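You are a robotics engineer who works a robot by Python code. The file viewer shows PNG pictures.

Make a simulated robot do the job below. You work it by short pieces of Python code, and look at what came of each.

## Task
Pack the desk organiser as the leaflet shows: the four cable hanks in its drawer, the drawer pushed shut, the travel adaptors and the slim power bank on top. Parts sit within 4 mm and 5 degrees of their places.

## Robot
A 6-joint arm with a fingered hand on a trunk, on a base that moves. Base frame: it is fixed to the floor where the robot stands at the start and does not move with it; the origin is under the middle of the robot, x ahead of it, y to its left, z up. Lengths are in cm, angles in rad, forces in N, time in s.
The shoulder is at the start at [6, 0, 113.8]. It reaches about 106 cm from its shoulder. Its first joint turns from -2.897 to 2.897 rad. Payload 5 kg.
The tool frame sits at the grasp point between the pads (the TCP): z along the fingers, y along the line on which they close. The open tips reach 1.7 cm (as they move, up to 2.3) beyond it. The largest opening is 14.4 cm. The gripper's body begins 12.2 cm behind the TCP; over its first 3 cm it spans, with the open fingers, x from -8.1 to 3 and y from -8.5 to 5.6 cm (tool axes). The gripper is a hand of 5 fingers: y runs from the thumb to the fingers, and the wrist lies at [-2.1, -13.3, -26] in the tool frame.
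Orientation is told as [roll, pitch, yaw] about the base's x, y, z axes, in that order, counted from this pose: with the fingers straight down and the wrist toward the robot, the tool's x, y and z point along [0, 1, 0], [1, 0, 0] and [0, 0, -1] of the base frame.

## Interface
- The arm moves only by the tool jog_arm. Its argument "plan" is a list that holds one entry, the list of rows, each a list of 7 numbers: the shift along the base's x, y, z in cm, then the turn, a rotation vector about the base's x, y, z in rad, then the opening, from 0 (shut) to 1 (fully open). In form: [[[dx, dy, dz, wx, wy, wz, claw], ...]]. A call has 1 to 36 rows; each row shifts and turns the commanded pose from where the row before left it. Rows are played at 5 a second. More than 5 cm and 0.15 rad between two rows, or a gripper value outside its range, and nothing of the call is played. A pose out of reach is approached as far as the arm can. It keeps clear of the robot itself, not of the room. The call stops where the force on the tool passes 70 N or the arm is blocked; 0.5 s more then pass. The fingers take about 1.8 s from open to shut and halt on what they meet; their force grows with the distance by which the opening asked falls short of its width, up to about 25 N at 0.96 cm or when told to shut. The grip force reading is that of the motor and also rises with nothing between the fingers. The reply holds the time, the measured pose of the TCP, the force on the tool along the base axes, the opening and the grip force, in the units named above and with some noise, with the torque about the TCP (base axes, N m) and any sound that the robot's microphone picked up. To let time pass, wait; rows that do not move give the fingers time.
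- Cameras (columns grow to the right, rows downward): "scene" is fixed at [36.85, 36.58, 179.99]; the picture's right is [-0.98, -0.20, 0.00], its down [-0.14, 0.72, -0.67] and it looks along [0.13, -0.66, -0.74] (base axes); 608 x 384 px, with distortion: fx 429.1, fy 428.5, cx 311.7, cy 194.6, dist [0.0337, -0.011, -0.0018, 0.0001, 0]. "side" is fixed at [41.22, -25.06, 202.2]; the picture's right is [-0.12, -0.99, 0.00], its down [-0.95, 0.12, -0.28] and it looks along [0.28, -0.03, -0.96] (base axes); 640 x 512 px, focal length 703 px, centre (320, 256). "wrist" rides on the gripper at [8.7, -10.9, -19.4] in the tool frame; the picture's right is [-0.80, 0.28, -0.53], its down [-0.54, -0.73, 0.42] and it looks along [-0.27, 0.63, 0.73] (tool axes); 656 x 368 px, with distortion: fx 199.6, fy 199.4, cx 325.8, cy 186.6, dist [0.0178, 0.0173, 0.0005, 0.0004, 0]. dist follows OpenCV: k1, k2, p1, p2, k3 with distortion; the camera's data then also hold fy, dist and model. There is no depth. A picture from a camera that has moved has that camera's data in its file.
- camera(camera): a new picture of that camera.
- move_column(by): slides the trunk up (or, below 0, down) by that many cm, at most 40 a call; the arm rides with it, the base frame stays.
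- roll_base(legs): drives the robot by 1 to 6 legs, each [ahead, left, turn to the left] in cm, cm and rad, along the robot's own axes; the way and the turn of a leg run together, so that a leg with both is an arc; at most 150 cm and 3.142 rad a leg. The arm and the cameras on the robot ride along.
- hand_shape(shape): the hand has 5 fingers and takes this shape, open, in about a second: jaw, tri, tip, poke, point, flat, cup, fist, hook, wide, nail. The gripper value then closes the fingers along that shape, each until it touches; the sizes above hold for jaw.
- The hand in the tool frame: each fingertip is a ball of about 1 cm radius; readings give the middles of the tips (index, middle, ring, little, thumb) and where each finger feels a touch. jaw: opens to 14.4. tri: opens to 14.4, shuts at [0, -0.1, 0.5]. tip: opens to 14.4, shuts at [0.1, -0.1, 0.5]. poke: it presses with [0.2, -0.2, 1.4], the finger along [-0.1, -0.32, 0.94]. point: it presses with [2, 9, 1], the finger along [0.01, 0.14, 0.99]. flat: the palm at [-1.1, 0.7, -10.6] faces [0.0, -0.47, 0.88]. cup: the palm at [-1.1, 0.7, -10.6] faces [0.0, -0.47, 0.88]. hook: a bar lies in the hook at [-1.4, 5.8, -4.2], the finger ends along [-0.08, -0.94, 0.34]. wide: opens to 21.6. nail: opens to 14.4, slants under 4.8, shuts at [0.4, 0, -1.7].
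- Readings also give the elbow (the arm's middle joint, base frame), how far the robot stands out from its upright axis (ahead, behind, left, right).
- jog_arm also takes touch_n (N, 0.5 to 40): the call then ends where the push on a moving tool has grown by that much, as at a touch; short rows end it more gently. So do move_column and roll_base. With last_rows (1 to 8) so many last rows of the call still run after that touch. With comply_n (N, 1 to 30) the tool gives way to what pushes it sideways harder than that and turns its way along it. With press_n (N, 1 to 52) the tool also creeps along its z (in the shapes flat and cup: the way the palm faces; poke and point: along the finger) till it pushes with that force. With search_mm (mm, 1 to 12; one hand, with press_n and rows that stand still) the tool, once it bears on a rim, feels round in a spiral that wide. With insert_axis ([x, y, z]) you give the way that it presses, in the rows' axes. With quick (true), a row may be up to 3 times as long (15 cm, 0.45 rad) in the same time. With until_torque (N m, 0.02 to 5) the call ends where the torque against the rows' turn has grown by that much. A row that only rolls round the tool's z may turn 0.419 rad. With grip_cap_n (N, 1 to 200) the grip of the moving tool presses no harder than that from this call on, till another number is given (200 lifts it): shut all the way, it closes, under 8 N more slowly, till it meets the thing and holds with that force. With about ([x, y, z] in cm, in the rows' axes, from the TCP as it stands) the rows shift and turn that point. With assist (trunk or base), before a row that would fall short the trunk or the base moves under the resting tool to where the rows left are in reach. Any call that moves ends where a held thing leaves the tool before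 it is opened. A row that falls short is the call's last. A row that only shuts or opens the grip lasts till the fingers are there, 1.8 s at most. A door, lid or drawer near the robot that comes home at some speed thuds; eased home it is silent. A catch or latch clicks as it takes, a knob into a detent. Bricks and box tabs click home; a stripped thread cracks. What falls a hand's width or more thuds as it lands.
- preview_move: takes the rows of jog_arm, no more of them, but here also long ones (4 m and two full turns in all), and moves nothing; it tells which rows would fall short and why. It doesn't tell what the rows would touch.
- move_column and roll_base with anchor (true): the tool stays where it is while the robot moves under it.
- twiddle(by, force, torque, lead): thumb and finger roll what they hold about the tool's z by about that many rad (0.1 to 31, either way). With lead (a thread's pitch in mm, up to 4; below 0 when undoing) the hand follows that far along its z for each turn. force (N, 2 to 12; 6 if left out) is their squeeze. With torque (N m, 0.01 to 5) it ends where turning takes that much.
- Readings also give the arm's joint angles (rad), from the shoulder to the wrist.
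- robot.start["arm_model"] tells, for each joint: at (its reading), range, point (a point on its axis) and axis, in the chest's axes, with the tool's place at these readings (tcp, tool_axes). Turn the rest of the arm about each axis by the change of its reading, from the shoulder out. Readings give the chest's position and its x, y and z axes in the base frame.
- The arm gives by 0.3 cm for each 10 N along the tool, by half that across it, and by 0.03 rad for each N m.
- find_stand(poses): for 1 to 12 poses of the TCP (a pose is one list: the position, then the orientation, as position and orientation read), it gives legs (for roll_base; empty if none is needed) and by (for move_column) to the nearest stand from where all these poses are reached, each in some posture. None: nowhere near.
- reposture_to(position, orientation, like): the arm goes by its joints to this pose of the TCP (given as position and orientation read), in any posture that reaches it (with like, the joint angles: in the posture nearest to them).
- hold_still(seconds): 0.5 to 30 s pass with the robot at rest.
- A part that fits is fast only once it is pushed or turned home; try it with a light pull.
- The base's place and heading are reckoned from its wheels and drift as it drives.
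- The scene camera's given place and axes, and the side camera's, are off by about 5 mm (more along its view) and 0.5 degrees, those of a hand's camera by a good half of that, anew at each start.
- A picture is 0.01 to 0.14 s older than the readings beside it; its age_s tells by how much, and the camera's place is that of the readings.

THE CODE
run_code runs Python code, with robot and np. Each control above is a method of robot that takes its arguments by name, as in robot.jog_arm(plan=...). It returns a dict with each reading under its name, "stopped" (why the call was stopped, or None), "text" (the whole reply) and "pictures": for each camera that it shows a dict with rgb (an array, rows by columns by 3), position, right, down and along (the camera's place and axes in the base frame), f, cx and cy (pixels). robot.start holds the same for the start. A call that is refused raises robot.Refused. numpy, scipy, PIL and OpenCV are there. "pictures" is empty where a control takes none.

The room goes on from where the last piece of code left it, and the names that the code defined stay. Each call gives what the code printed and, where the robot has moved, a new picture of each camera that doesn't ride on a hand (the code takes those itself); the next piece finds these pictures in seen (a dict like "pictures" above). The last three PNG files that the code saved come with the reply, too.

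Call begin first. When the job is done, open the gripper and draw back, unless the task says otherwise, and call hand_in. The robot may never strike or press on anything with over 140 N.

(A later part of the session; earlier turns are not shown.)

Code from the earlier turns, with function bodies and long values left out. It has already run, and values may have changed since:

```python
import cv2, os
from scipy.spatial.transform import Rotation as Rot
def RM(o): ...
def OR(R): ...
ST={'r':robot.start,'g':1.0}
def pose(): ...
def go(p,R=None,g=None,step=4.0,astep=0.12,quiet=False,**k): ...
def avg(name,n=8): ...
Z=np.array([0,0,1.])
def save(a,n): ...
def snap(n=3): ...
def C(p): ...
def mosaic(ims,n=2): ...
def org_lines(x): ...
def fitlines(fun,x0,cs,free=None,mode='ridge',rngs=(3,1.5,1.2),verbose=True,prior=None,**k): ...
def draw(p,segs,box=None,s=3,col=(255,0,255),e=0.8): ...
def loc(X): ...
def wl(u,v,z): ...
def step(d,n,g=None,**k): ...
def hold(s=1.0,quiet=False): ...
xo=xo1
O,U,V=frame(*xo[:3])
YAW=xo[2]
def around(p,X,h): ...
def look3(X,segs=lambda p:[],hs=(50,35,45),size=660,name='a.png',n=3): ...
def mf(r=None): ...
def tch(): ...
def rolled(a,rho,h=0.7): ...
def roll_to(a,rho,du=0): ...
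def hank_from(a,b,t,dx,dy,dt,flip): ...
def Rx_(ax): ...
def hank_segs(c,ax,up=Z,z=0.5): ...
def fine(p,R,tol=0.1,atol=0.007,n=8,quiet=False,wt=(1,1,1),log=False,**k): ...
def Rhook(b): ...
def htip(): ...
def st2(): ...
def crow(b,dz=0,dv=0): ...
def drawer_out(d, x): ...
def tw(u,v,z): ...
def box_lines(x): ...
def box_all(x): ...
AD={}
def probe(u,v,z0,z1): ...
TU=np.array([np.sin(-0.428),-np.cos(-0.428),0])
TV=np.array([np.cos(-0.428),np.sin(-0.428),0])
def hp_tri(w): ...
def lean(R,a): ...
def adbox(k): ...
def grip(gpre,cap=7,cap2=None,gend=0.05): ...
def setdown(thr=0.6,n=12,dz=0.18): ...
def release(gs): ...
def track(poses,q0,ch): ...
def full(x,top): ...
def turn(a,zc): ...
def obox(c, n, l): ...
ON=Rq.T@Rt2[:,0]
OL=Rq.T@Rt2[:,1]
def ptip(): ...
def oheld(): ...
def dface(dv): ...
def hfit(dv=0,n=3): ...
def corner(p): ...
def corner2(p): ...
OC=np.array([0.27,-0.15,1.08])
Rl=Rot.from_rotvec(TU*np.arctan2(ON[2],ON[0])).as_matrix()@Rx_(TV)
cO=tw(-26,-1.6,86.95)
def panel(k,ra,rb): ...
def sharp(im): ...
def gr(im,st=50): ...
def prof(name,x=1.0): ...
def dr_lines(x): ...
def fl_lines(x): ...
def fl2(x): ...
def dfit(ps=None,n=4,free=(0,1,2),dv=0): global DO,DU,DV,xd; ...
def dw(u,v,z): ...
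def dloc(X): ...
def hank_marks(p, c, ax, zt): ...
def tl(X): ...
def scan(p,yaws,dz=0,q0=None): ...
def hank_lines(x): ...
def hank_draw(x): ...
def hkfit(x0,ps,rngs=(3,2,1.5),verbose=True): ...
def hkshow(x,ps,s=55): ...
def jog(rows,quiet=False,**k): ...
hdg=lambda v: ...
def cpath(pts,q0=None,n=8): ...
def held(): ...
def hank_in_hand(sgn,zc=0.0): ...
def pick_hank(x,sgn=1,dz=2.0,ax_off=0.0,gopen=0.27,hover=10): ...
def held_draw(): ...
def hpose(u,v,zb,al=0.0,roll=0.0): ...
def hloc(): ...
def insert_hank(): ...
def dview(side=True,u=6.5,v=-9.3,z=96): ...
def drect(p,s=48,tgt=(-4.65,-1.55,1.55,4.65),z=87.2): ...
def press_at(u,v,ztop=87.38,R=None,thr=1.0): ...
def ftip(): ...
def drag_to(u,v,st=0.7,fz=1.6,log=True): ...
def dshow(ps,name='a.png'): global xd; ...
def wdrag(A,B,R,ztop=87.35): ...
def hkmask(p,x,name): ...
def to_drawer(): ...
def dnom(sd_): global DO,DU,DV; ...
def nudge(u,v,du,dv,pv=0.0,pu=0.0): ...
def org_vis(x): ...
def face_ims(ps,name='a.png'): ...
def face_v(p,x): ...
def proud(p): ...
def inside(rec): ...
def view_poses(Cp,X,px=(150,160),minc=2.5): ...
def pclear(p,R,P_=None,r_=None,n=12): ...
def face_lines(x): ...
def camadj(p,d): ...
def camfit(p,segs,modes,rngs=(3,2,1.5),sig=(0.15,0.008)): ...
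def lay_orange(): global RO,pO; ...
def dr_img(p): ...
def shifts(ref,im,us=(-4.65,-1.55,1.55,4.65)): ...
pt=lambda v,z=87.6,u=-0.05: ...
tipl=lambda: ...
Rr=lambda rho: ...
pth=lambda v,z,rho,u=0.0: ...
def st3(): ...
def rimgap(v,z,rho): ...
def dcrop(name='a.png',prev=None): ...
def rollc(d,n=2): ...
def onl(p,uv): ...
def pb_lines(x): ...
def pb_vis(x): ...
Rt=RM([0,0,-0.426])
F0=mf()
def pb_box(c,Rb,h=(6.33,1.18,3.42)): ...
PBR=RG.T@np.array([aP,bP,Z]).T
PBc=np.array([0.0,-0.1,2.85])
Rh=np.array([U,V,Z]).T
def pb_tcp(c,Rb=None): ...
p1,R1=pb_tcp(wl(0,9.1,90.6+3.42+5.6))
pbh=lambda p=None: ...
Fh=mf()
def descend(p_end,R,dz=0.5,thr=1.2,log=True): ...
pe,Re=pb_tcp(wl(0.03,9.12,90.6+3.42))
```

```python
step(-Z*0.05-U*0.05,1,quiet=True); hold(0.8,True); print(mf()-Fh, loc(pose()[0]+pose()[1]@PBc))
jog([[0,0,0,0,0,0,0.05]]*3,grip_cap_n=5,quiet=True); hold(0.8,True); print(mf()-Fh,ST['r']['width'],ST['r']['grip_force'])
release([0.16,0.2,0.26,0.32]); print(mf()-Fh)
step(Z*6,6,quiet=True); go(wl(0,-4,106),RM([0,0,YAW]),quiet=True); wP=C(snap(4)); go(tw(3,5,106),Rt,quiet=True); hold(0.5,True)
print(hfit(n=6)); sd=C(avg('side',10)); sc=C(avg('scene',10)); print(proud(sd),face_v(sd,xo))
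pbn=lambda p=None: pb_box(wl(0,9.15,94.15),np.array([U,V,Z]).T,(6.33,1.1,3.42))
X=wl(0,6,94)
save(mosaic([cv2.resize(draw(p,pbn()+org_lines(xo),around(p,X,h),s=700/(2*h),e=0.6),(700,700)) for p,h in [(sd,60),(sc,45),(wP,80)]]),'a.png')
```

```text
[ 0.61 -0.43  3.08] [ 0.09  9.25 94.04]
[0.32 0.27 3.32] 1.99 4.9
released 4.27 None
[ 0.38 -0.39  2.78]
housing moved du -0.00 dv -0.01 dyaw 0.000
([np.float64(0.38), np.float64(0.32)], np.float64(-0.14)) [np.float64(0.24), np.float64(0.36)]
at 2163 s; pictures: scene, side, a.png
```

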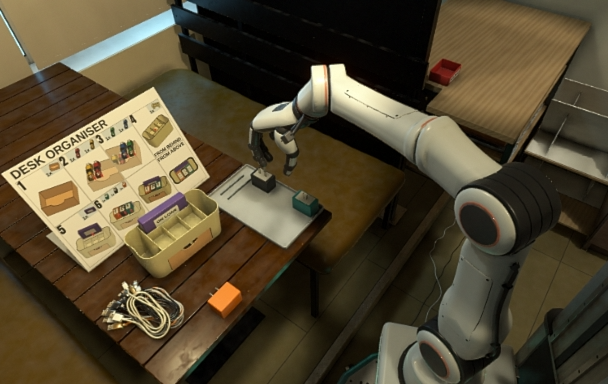

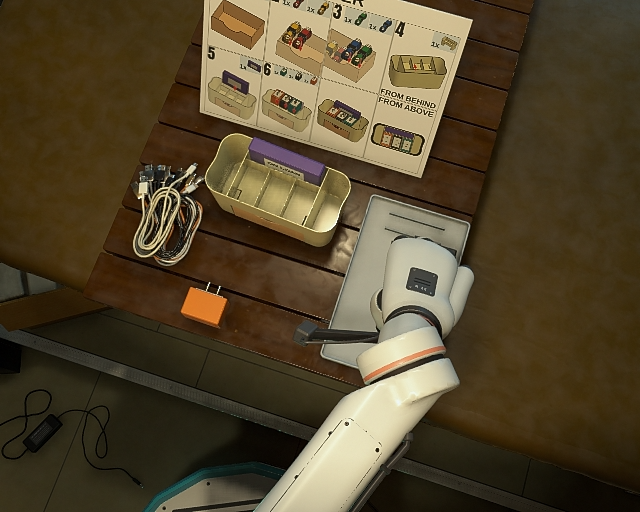

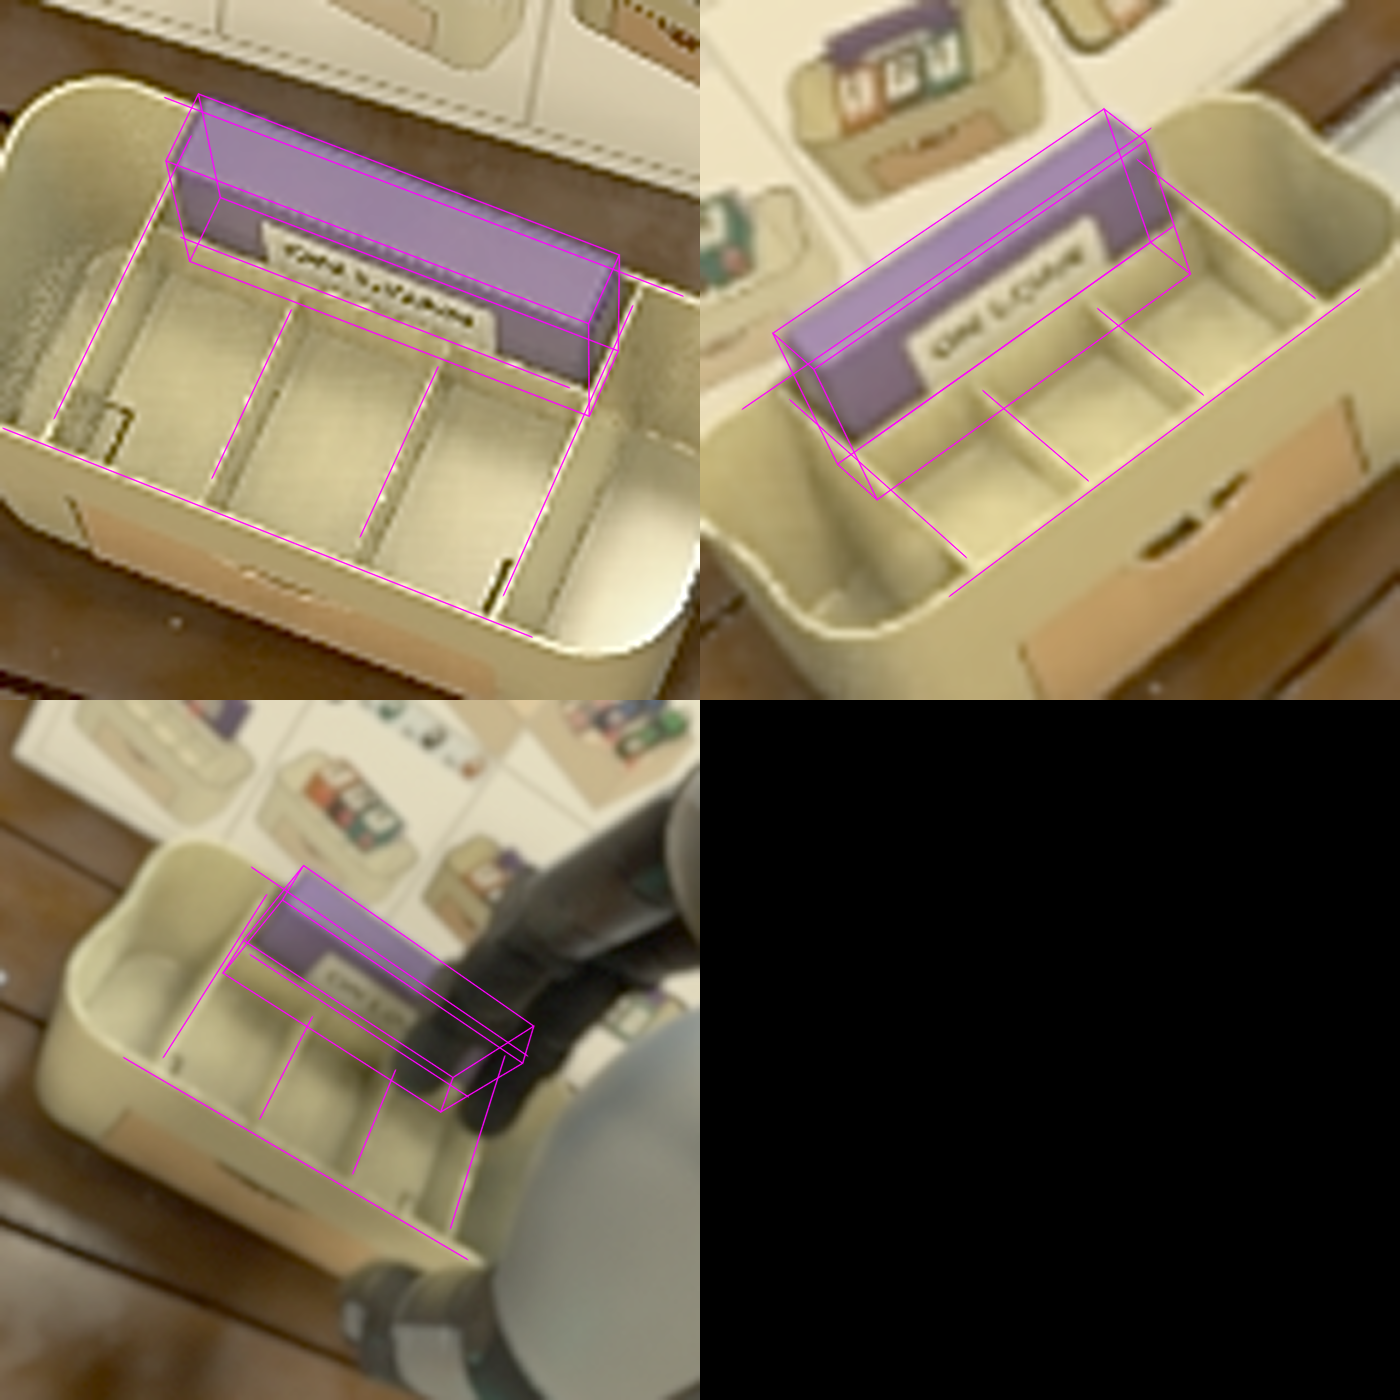

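```python
print(xo, AD)
cT=np.r_[AD['teal'][:2],0]; print(tl(cT))
Ra=Rx_(TV)
def roll(R,a): return R@Rot.from_rotvec([a,0,0]).as_matrix()
print('thumb z change for roll +0.08',(roll(Ra,0.08)@np.array([0,-3,0.4]))[2]-(Ra@np.array([0,-3,0.4]))[2])
cpath([(cT+Z*102,Ra),(cT+Z*90,Ra),(cT+Z*104,Ra),(wl(4.53,3.8,104),Rx_(V)),(wl(4.53,3.8,95.5),Rx_(V))])
```

```text
[ 81.14 -20.55  -0.51  94.73   6.8   10.94   7.43  94.     2.27  93.66] {'teal': array([ 56.12, -41.86,  -0.43,   2.42,   1.65,  90.07,  85.3 ]), 'orange': array([ 63.18, -45.08,  -0.43,   2.42,   1.66,  90.13,  85.3 ]), 'black': array([ 70.27, -48.3 ,  -0.43,   2.46,   1.66,  90.04,  85.3 ])}
[9.17 0.97 0.  ]
thumb z change for roll +0.08 0.24102339938647033
   [ 0.56  0.12  0.    1.72 -1.11  1.52  1.19] min|q5| 0.81 err 0.00 jump 0.37
   [ 0.56  0.23  0.    1.9  -1.1   1.25  1.49] min|q5| 0.81 err 0.00 jump 0.37
   [ 0.56  0.11  0.    1.68 -1.13  1.56  1.14] min|q5| 0.81 err 0.00 jump 0.37
   [ 0.16  0.85  0.    0.6  -1.55  2.41  0.87] min|q5| 0.81 err 0.00 jump 0.37
   [ 0.16  0.8   0.    0.88 -1.31  2.08  1.22] min|q5| 0.81 err 0.00 jump 0.37
at 2163 s; pictures: none, as the robot has not moved
```

```python
def abox(c,Rb):
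    out=pb_box(c,Rb,(1.95,3.28,2.36))
    return out
RT_=np.array([TU,TV,Z]).T
Rg=roll(Ra,-0.08); pg=cT+Z*89.8-TU*0.05
jog([[0,0,0,0,0,0,0.39]],quiet=True)
go(cT+Z*102,Rg,quiet=True); go(pg+Z*4.5,Rg,step=2.5,quiet=True); fine(pg+Z*3.5,Rg,tol=0.15,n=3); hold(1,True); F0=mf()
go(pg,Rg,step=0.7,quiet=True); fine(pg,Rg); hold(1,True); print(mf()-F0,tch(),ST['r']['width'],np.array(ST['r']['fingertips']))
ps=look3(cT+Z*89,lambda p:abox(cT+Z*87.68,RT_),hs=(60,25,45))
```

```text
fine: err [-0.11 -0.02 -0.08] [-0.001, 0.004, 0.006] it 1
fine: err [-0.03  0.05 -0.01] [0.0, -0.001, 0.003] it 6
[0.06 0.46 0.  ] None 5.3 [[ 1.27  3.69  0.57]
 [-1.25  3.79  0.6 ]
 [-3.56 -1.01 -7.85]
 [-5.1  -1.14 -8.82]
 [-0.11 -3.99  0.43]]
at 2176 s; pictures: scene, side, a.png
```

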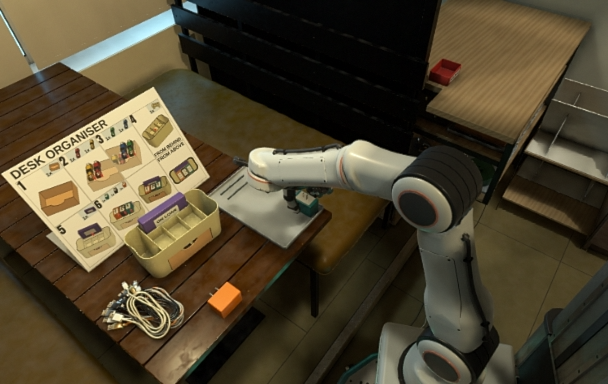

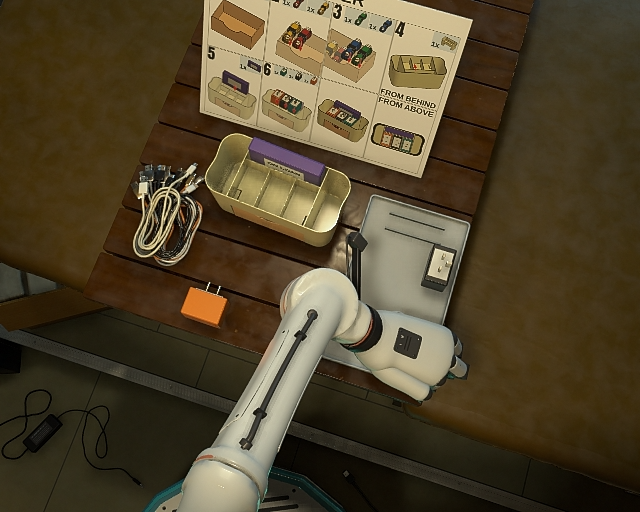

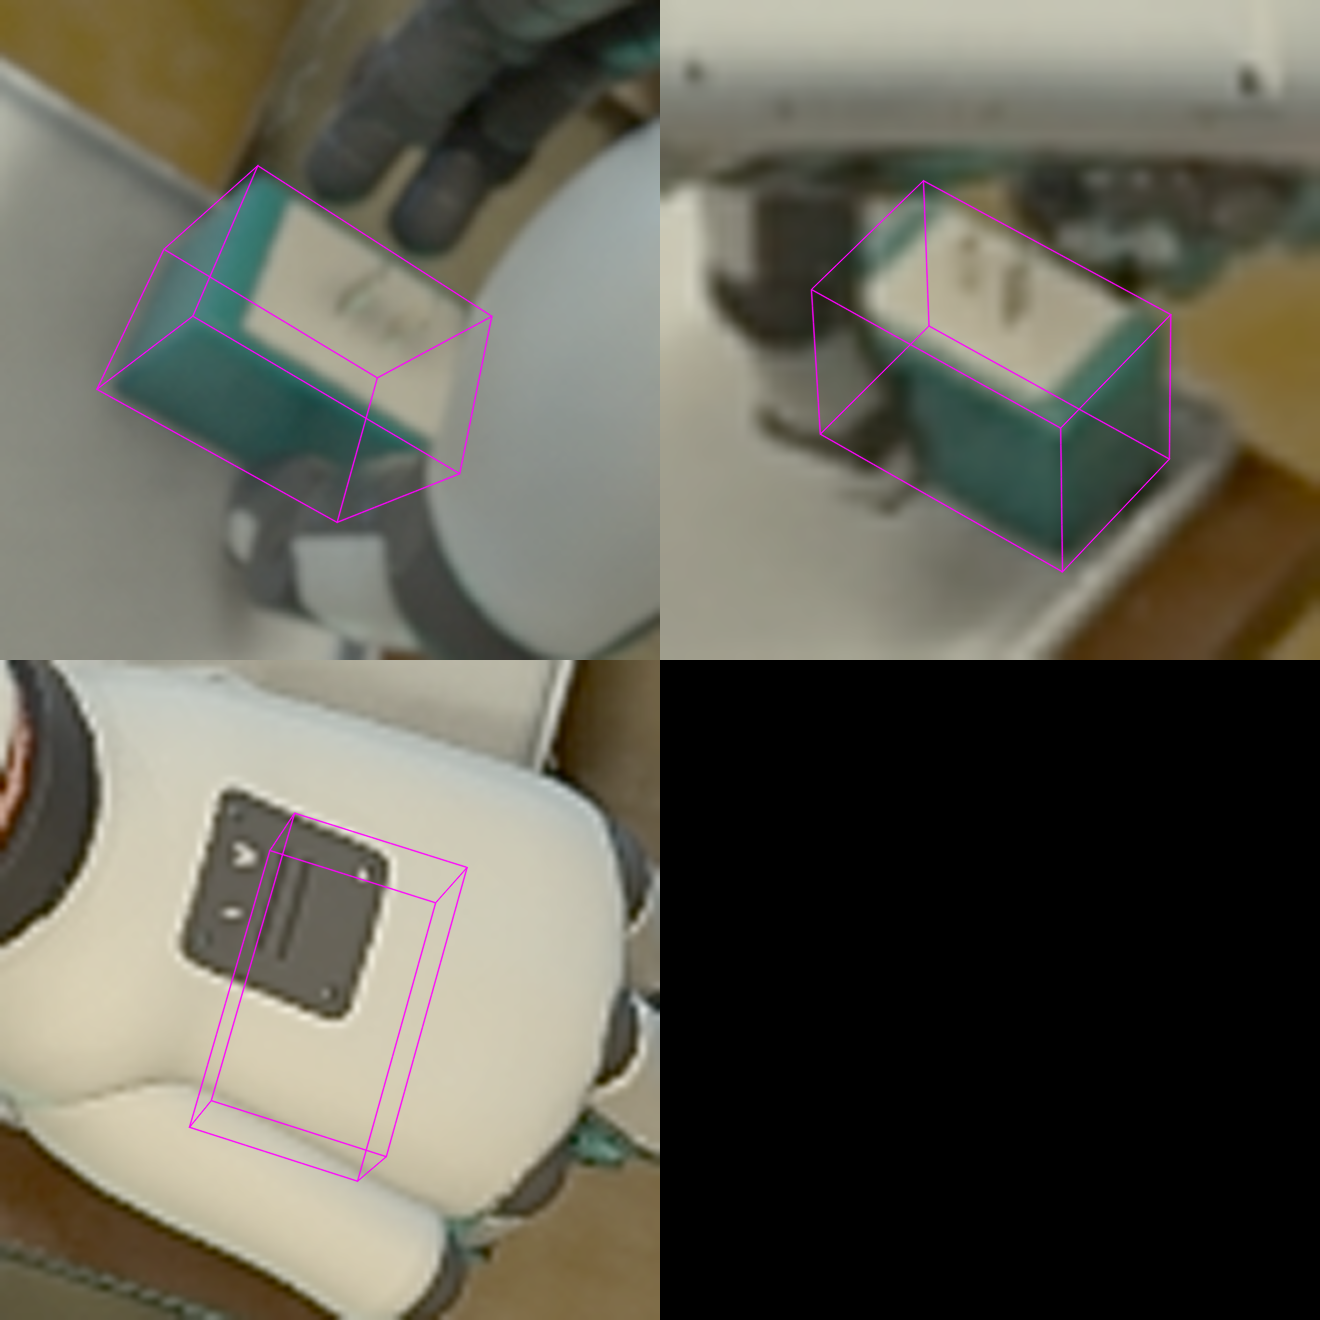

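```python
w0=ps[0]
grip(0.31,5,8,gend=0.1); hold(1,True); print(mf()-F0, np.array(ST['r']['fingertips'])); pG,RG=pose(); w1=C(snap(4))
step(Z*1.0,4,quiet=True); step(Z*3,4,quiet=True); hold(1.5,True); print(mf()-F0,ST['r']['width'],tch()); w2=C(snap(4))
Ac=RG.T@(cT+Z*87.68-pG); AR=RG.T@RT_; print(Ac)
def plate(c,Rb,h=(1.655,2.42,2.38)):
    P_=lambda i,j:c+Rb@(np.array([i,j,1])*h); k=0.85
    return [(P_(-1,-k),P_(-1,k)),(P_(1,-k),P_(1,k)),(P_(-k,1),P_(k,1)),(P_(-k,-1),P_(k,-1))]
def aheld(w=None):
    p,R=pose() if w is None or 'tp' not in w else (w['tp'],w['tR'])
    return abox(p+R@Ac,R@AR)+plate(p+R@Ac,R@AR)
bx=around(w1,cT+Z*89,55)
save(np.hstack([draw(w,aheld(w),bx,s=4.4,e=0.6) for w in (w0,w1,w2)]),'a.png')
```

```text
grip w 3.15 gf 8.0 touch: [[1.33, 1.81, 0.53], [-1.16, 1.9, 0.55], -, -, [0.08, -2.2, 0.5]]
[-0.12  0.08  1.28] [[ 1.29  2.48  0.54]
 [-1.21  2.59  0.59]
 [-3.56 -0.64 -9.3 ]
 [-5.23 -0.8  -9.93]
 [-0.02 -3.1   0.51]]
[ 0.07  0.08 -0.8 ] 3.06 touch: [[1.24, 1.83, 0.56], [-1.27, 1.78, 0.58], -, -, [0.02, -2.16, 0.5]]
[-0.08 -0.01  2.13]
at 2188 s; pictures: scene, side, a.png
```

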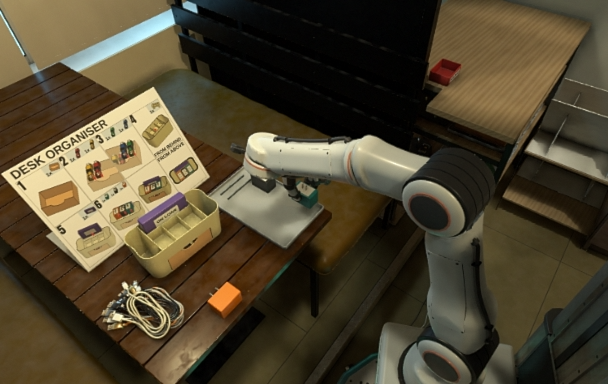

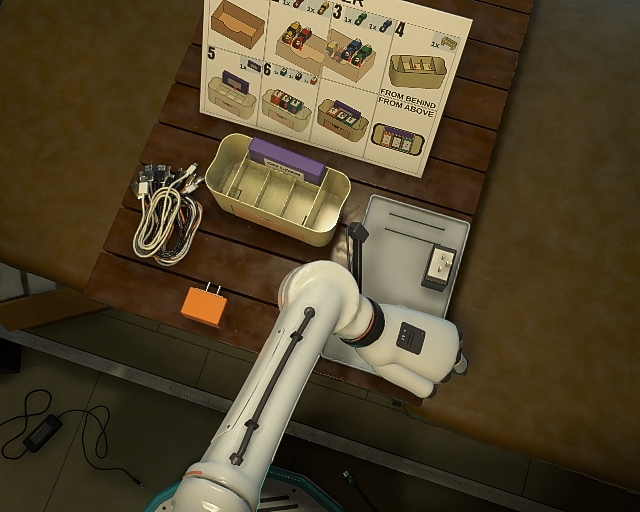

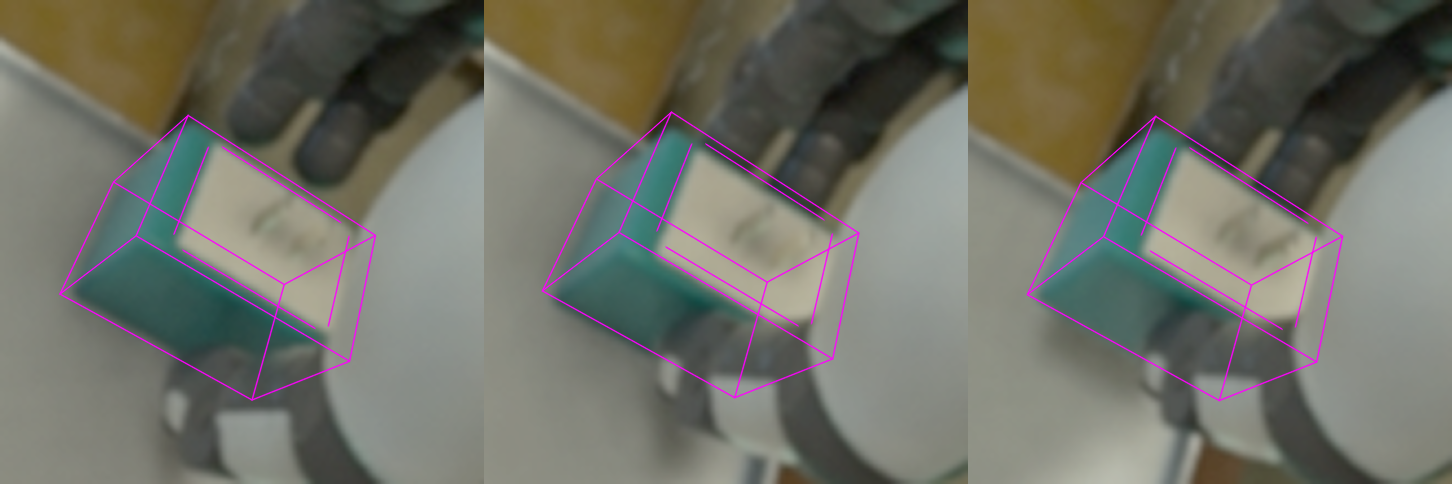

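```python
Ac[1]=-0.29
def a_tcp(c,Rb=None):
    R=(np.array([U,V,Z]).T if Rb is None else Rb)@AR.T; return c-R@Ac,R
ZS=90.72+2.36
p1,R1=a_tcp(wl(4.53,3.8,ZS+4.9))
go(np.r_[pose()[0][:2],103],step=2,quiet=True); go(np.r_[p1[:2],103],R1,step=2,astep=0.04,quiet=True); go(p1+Z*0.5,R1,step=1,quiet=True); fine(p1,R1); hold(1,True); Fh=mf(); print(Fh-F0,tch())
ps=look3(wl(4.53,3.8,96),lambda p:aheld()+org_lines(xo),hs=(65,30,45),n=8)
```

```text
fine: err [ 0.01 -0.01  0.08] [0.002, -0.003, -0.001] it 3
[ 0.22 -0.05 -0.88] touch: [[1.19, 1.93, 0.53], [-1.15, 1.77, 0.57], -, -, [-0.03, -2.19, 0.5]]
at 2198 s; pictures: scene, side, a.png
```

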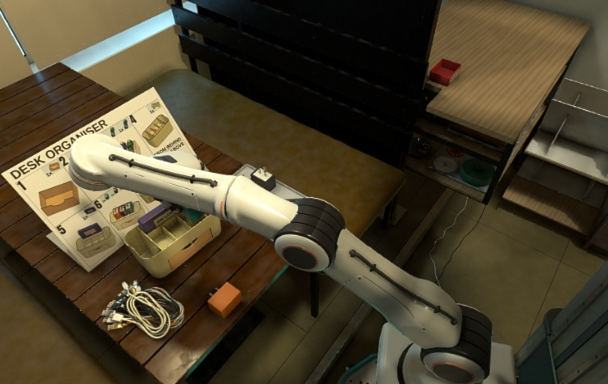

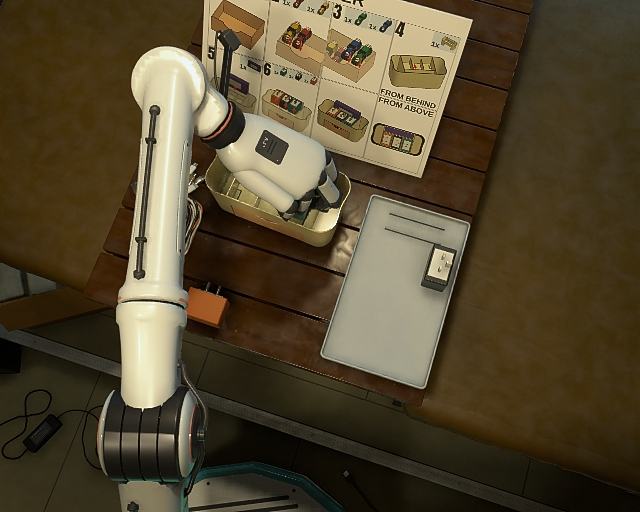

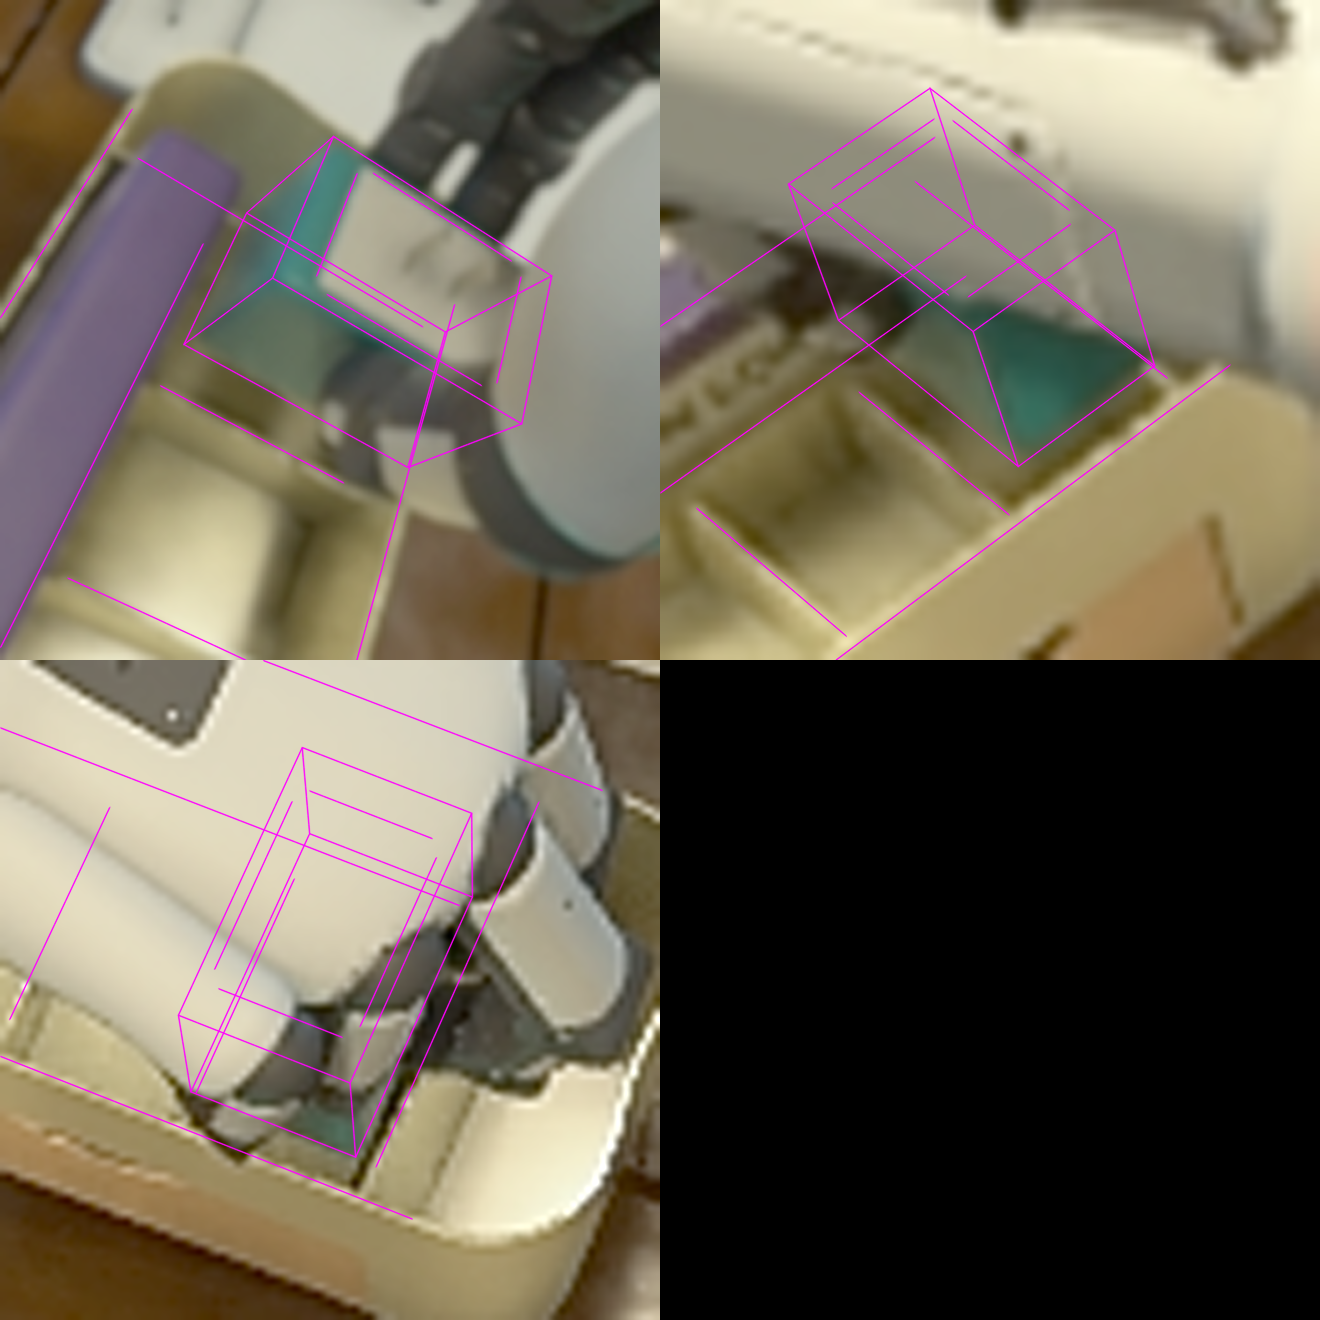

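```python
pe,Re=a_tcp(wl(4.53,3.8,ZS))
print(descend(pe+Z*1.1,Re,dz=0.4,thr=1.0),tch())
ps=look3(wl(4.53,3.8,95),lambda p:aheld()+org_lines(xo),hs=(65,30,45),n=6)
```

```text
[0.06 0.04 3.34] [0.1 0.4 0.1]
[-0.05 -0.1   2.97] [-0.2  0.1  0. ]
[0.11 0.   2.55] [-0.4  0.5 -0.1]
[-0.06 -0.04  2.26] [-0.4  0.5 -0.2]
[0.01 0.03 1.77] [-0.1  0.5  0.1]
[0.12 0.03 1.34] [-0.3  0.7 -0.2]
[-0.1  -0.1   1.07] [-0.2  0.4 -0.2]
[-0.09 -0.02  0.51] [-0.5 -0.   0.4]
[0.06 0.03 0.09] [-0.2  0.3  0.1]
[0.07 0.06 0.07] [-0.1  0.1 -0.3]
True touch: [[1.32, 1.79, 0.6], [-1.18, 1.82, 0.61], -, -, [-0.01, -2.15, 0.45]]
at 2212 s; pictures: scene, side, a.png
```

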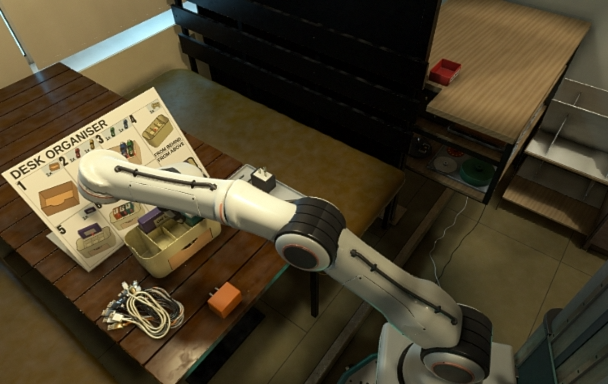

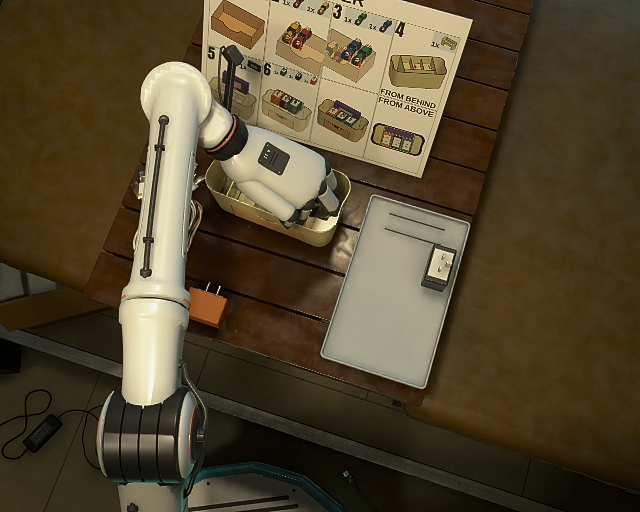

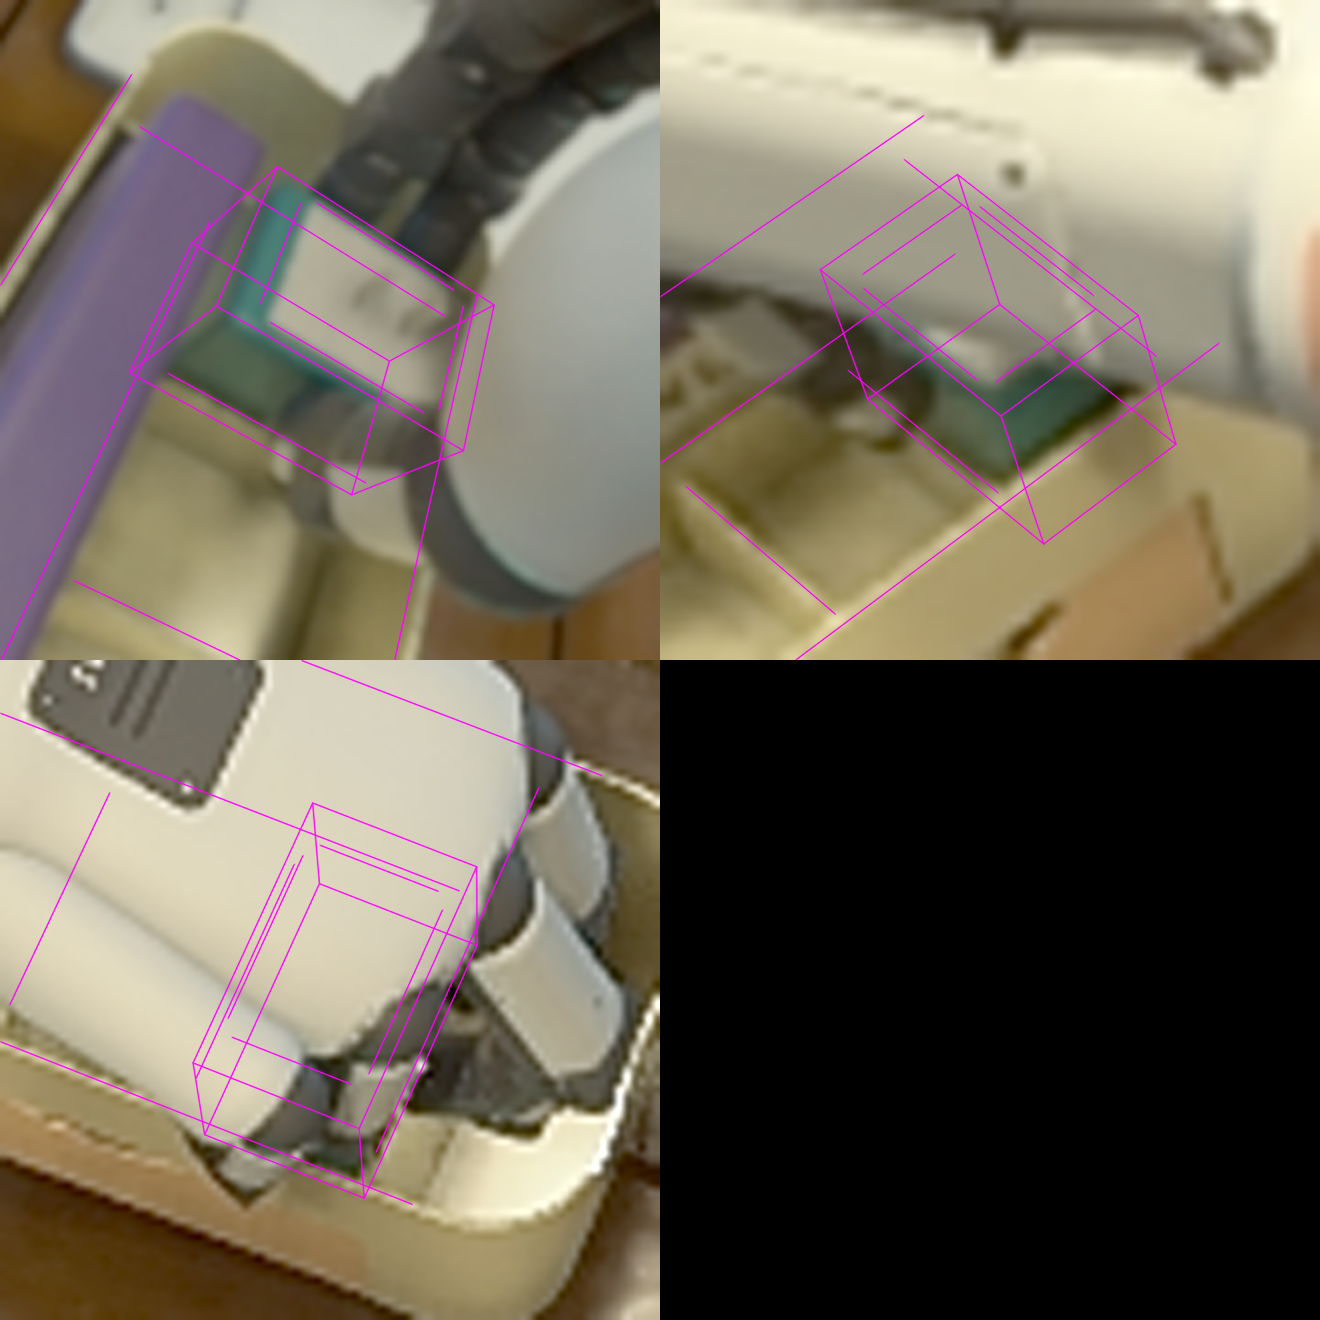

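```python
pe,Re=a_tcp(wl(4.53,3.85,ZS))
print(descend(pe-Z*0.2,Re,dz=0.18,thr=1.1),tch(), loc(pose()[0]+pose()[1]@Ac)-[0,0,ZS])
```

```text
[-0.04  0.04  1.28] [ 0.   0.7 -0. ]
[0.03 0.12 1.08] [-0.3  0.2 -0.2]
[ 0.03 -0.12  0.89] [1.  1.2 2.4]
False touch: [[1.21, 1.75, 0.57], [-1.18, 1.89, 0.92], -, -, [-0.02, -2.22, 0.58]] [4.55 3.74 0.69]
at 2216 s; pictures: scene, side
```

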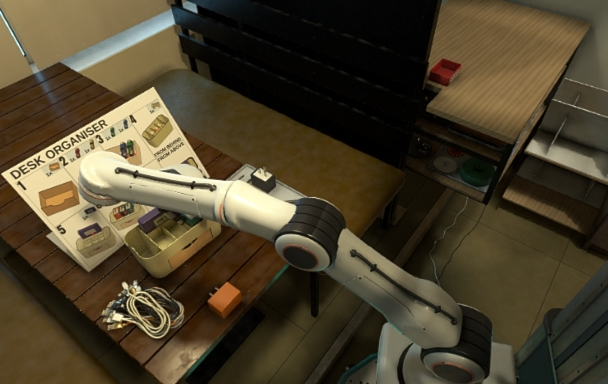

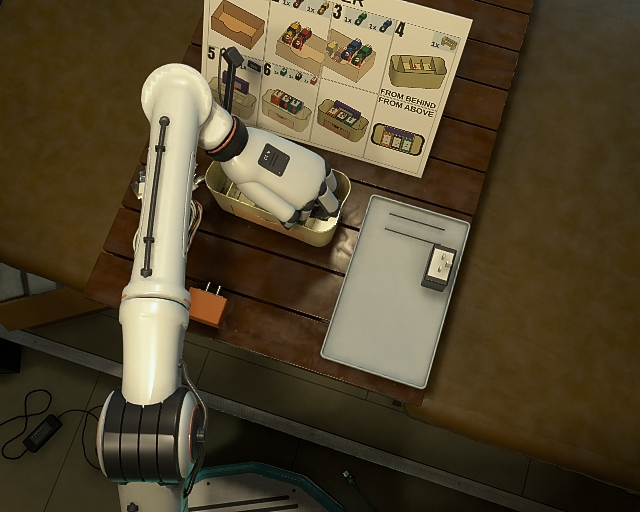

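```python
step(Z*0.07+V*0.06,1,quiet=True); hold(0.8,True); print(mf()-Fh,tch(), loc(pose()[0]+pose()[1]@Ac)-[0,0,ZS])
jog([[0,0,0,0,0,0,0.1]]*3,grip_cap_n=2,quiet=True); hold(0.8,True); print(mf()-Fh,ST['r']['width'],ST['r']['grip_force'],tch())
jog([[0,0,0,0,0,0,0.1]]*3,grip_cap_n=1,quiet=True); hold(0.8,True); print(mf()-Fh,ST['r']['width'],ST['r']['grip_force'],tch())
release([0.25,0.28,0.31]); print(mf()-Fh)
step(Z*7,7,quiet=True); wT=C(snap(4)); go(tw(-5,-2,106),Rt,quiet=True); hold(0.5,True)
def result(wv=None,name='a.png'):
    print(hfit(n=6)); sd=C(avg('side',10)); sc=C(avg('scene',10)); print(proud(sd),face_v(sd,xo))
    Rh=np.array([U,V,Z]).T; L=[]
    for u in(-4.53,0,4.53): L+=plate(wl(u,3.8,ZS),Rh)
    L+=pb_box(wl(0,9.15,94.15),Rh,(6.33,1.1,3.42)); X=wl(0,5,94)
    save(mosaic([cv2.resize(draw(p,L,around(p,X,h),s=700/(2*h),e=0.6),(700,700)) for p,h in [(sd,60),(sc,45)]+([(wv,80)] if wv else [])]),name); return sd,sc
sd,sc=result(wT)
```

```text
[0.69 0.83 2.02] touch: [[1.3, 1.77, 0.58], [-1.14, 1.83, 0.61], -, -, [-0.03, -2.22, 0.49]] [4.54 3.73 0.66]
[-0.21  0.38  0.75] 3.17 2.4 touch: [[1.3, 1.81, 0.58], [-1.16, 1.8, 0.82], -, -, [0.02, -2.14, 0.54]]
[0.25 0.55 0.47] 3.26 1.6 touch: [[1.27, 1.7, 0.56], [-1.24, 1.85, 0.83], -, -, [-0.06, -2.26, 0.48]]
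released 4.61 None
[-0.17 -0.14  0.97]
housing moved du -0.01 dv -0.01 dyaw -0.001
([np.float64(0.38), np.float64(0.34)], np.float64(-0.12)) [np.float64(0.26), np.float64(0.38)]
at 2230 s; pictures: scene, side, a.png
```

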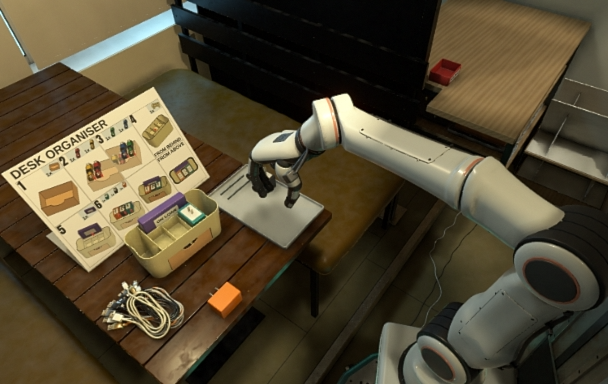

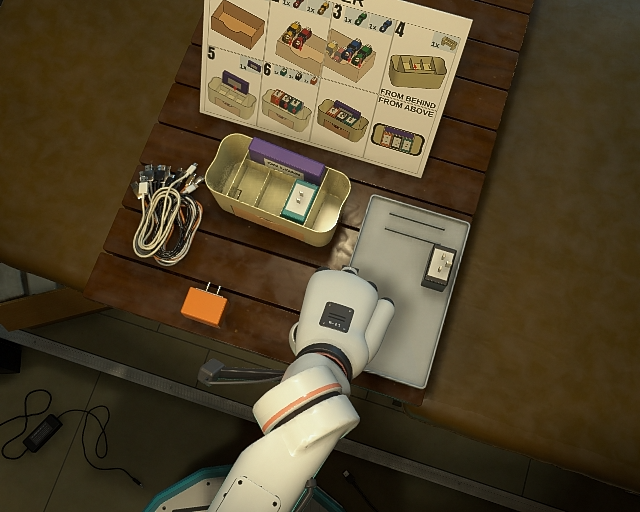

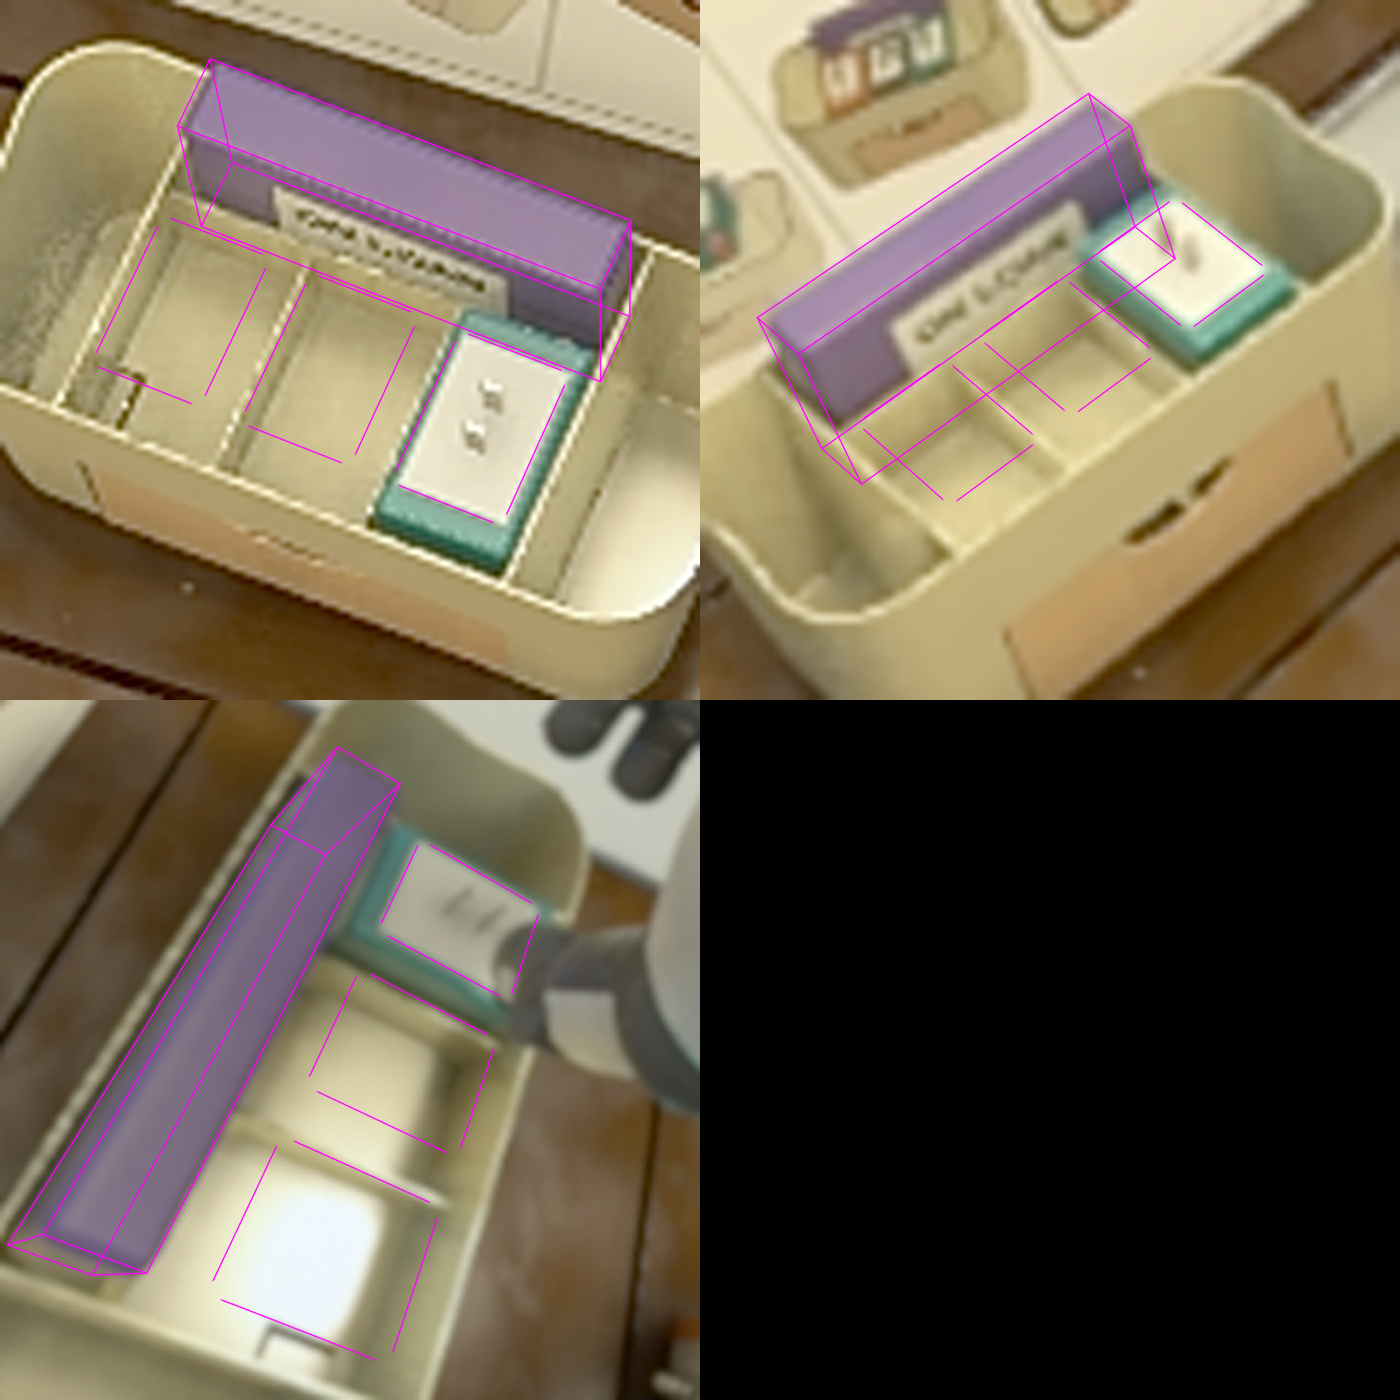

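```python
print(tl(cO),OR(Rl),Rl[:,1]@TU,ON,OL,OC)
def o_lines(x):
    c=np.array([x[0],x[1],86.95]); n=np.array([np.cos(x[2]),np.sin(x[2]),0]); l=np.cross(n,Z); P_=lambda i,k,z:c+l*3.28*i+n*2.35*k+Z*z
    return [(P_(-.85,1,1.9),P_(.85,1,1.9)),(P_(1,-.8,1.9),P_(1,.8,1.9)),(P_(-1,-.8,1.9),P_(-1,.8,1.9)),(P_(-.85,-1,-1.9),P_(.85,-1,-1.9))]
xO=fitlines(o_lines,[cO[0],cO[1],-0.428],[sd],mode='edge',rngs=(3,2,1.2))
cO=np.array([xO[0],xO[1],86.95]); nO=np.array([np.cos(xO[2]),np.sin(xO[2]),0]); lO=np.cross(nO,Z); print(tl(cO))
save(np.hstack([cv2.resize(draw(p,obox(cO,nO,lO),around(p,cO,h),s=700/(2*h),e=0.7),(700,700)) for p,h in [(sd,40),(sc,30)]]),'a.png')
Rs=lean(Rx_(nO),-0.7); ps_=cO+nO*1.05+Z*0.97
Re_=lean(Rt,0.87); pe_=tw(-22,1,85+3.4)
print(ST['r']['joint angles'], [j['range'] for j in robot.start['arm_model']['joints']] if 'joints' in robot.start['arm_model'] else robot.start['arm_model'])
cpath([(ps_+Z*14,Rx_(nO)),(ps_+Z*8,Rs),(ps_,Rs),(ps_+Z*12,Rs),(ps_+Z*14,Rx_(nO)),(pe_+Z*14,Rt),(pe_+Z*10,Re_),(pe_,Re_)],n=16)
print('direct'); cpath([(ps_+Z*14,Rx_(nO)),(ps_+Z*8,Rs),(ps_+Z*8,lean(Rx_(nO),0.87)),(ps_+Z*0.5,lean(Rx_(nO),0.87))],n=16)
```

```text
[-26.    -1.6   86.95] [ 0.35  0.   -2.  ] 1.0 [ 0.94 -0.    0.35] [-0.  1.  0.] [ 0.27 -0.15  1.08]
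fit [68.205, -8.938, -0.443] [(48, 0.16)]
[-25.8   -1.69  86.95]
[0.651, -0.279, 0.0, 2.04, -0.028, 0.876, -0.557] {'at': [2.06909, -0.07034, 0.0, 2.04587, -0.02374, 1.84062, -2.78153], 'range': [[-2.86234, 2.86234], [-1.46608, 2.05949], [0.0, 0.0], [0.03491, 2.56563], [-2.86234, 2.86234], [-2.86234, 2.86234], [-3.00197, 3.00197]], 'point': [[6.07, 0.04, -17.14], [6.08, 0.05, 0.02], [6.44, 0.71, 10.61], [5.43, -1.19, 35.58], [-1.08, -13.14, 34.02], [-13.34, -35.67, 23.05], [-9.13, -35.67, 17.45]], 'axis': [[-0.0007, -0.0004, -1.0], [0.8784, -0.4779, -0.0004], [0.0, 0.0, 0.0], [0.8784, -0.4779, -0.0004], [-0.4396, -0.8076, -0.3932], [0.5444, -0.8106, -0.2159], [0.6012, -0.0004, -0.7991]], 'slides': [False, False, False, False, False, False, False], 'tcp': [-0.03, -33.55, -2.98], 'tool_axes': [[0.0001, 1.0, -0.0004], [1.0, -0.0001, -0.0008], [-0.0008, -0.0004, -1.0]]}
   [-0.12  0.3   0.    1.5  -1.26  2.1   1.44] min|q5| 0.84 err 0.00 jump 0.26
   [ 0.01  0.74  0.    1.07 -1.7   2.86  0.39] min|q5| 0.84 err 2.09 jump 0.26
   [ 0.01  0.91  0.    1.   -1.68  2.86  0.43] min|q5| 0.84 err 2.09 jump 0.26
   [ 0.01  0.66  0.    1.09 -1.72  2.86  0.37] min|q5| 0.84 err 3.31 jump 0.26
   [-0.12  0.3   0.    1.5  -1.26  2.1   1.44] min|q5| 0.84 err 3.31 jump 0.26
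   [ 0.19 -0.17  0.    2.03 -0.43  0.77  0.18] min|q5| 0.77 err 3.31 jump 0.26
   [ 0.69  0.01  0.    2.24  1.12  1.   -1.2 ] min|q5| 0.66 err 3.31 jump 0.26
   [ 0.69  0.22  0.    2.3   1.37  0.98 -1.55] min|q5| 0.66 err 3.31 jump 0.26
direct
   [-0.12  0.3   0.    1.5  -1.26  2.1   1.44] min|q5| 0.84 err 0.00 jump 0.26
   [ 0.01  0.74  0.    1.07 -1.7   2.86  0.39] min|q5| 0.84 err 2.09 jump 0.26
   [-0.37  0.09  0.    2.22 -1.56  1.46  2.92] min|q5| 0.84 err 2.09 jump 0.26
   [-0.36  0.24  0.    2.2  -1.53  1.39  3.  ] min|q5| 0.84 err 2.09 jump 0.26
at 2230 s; pictures: a.png
```

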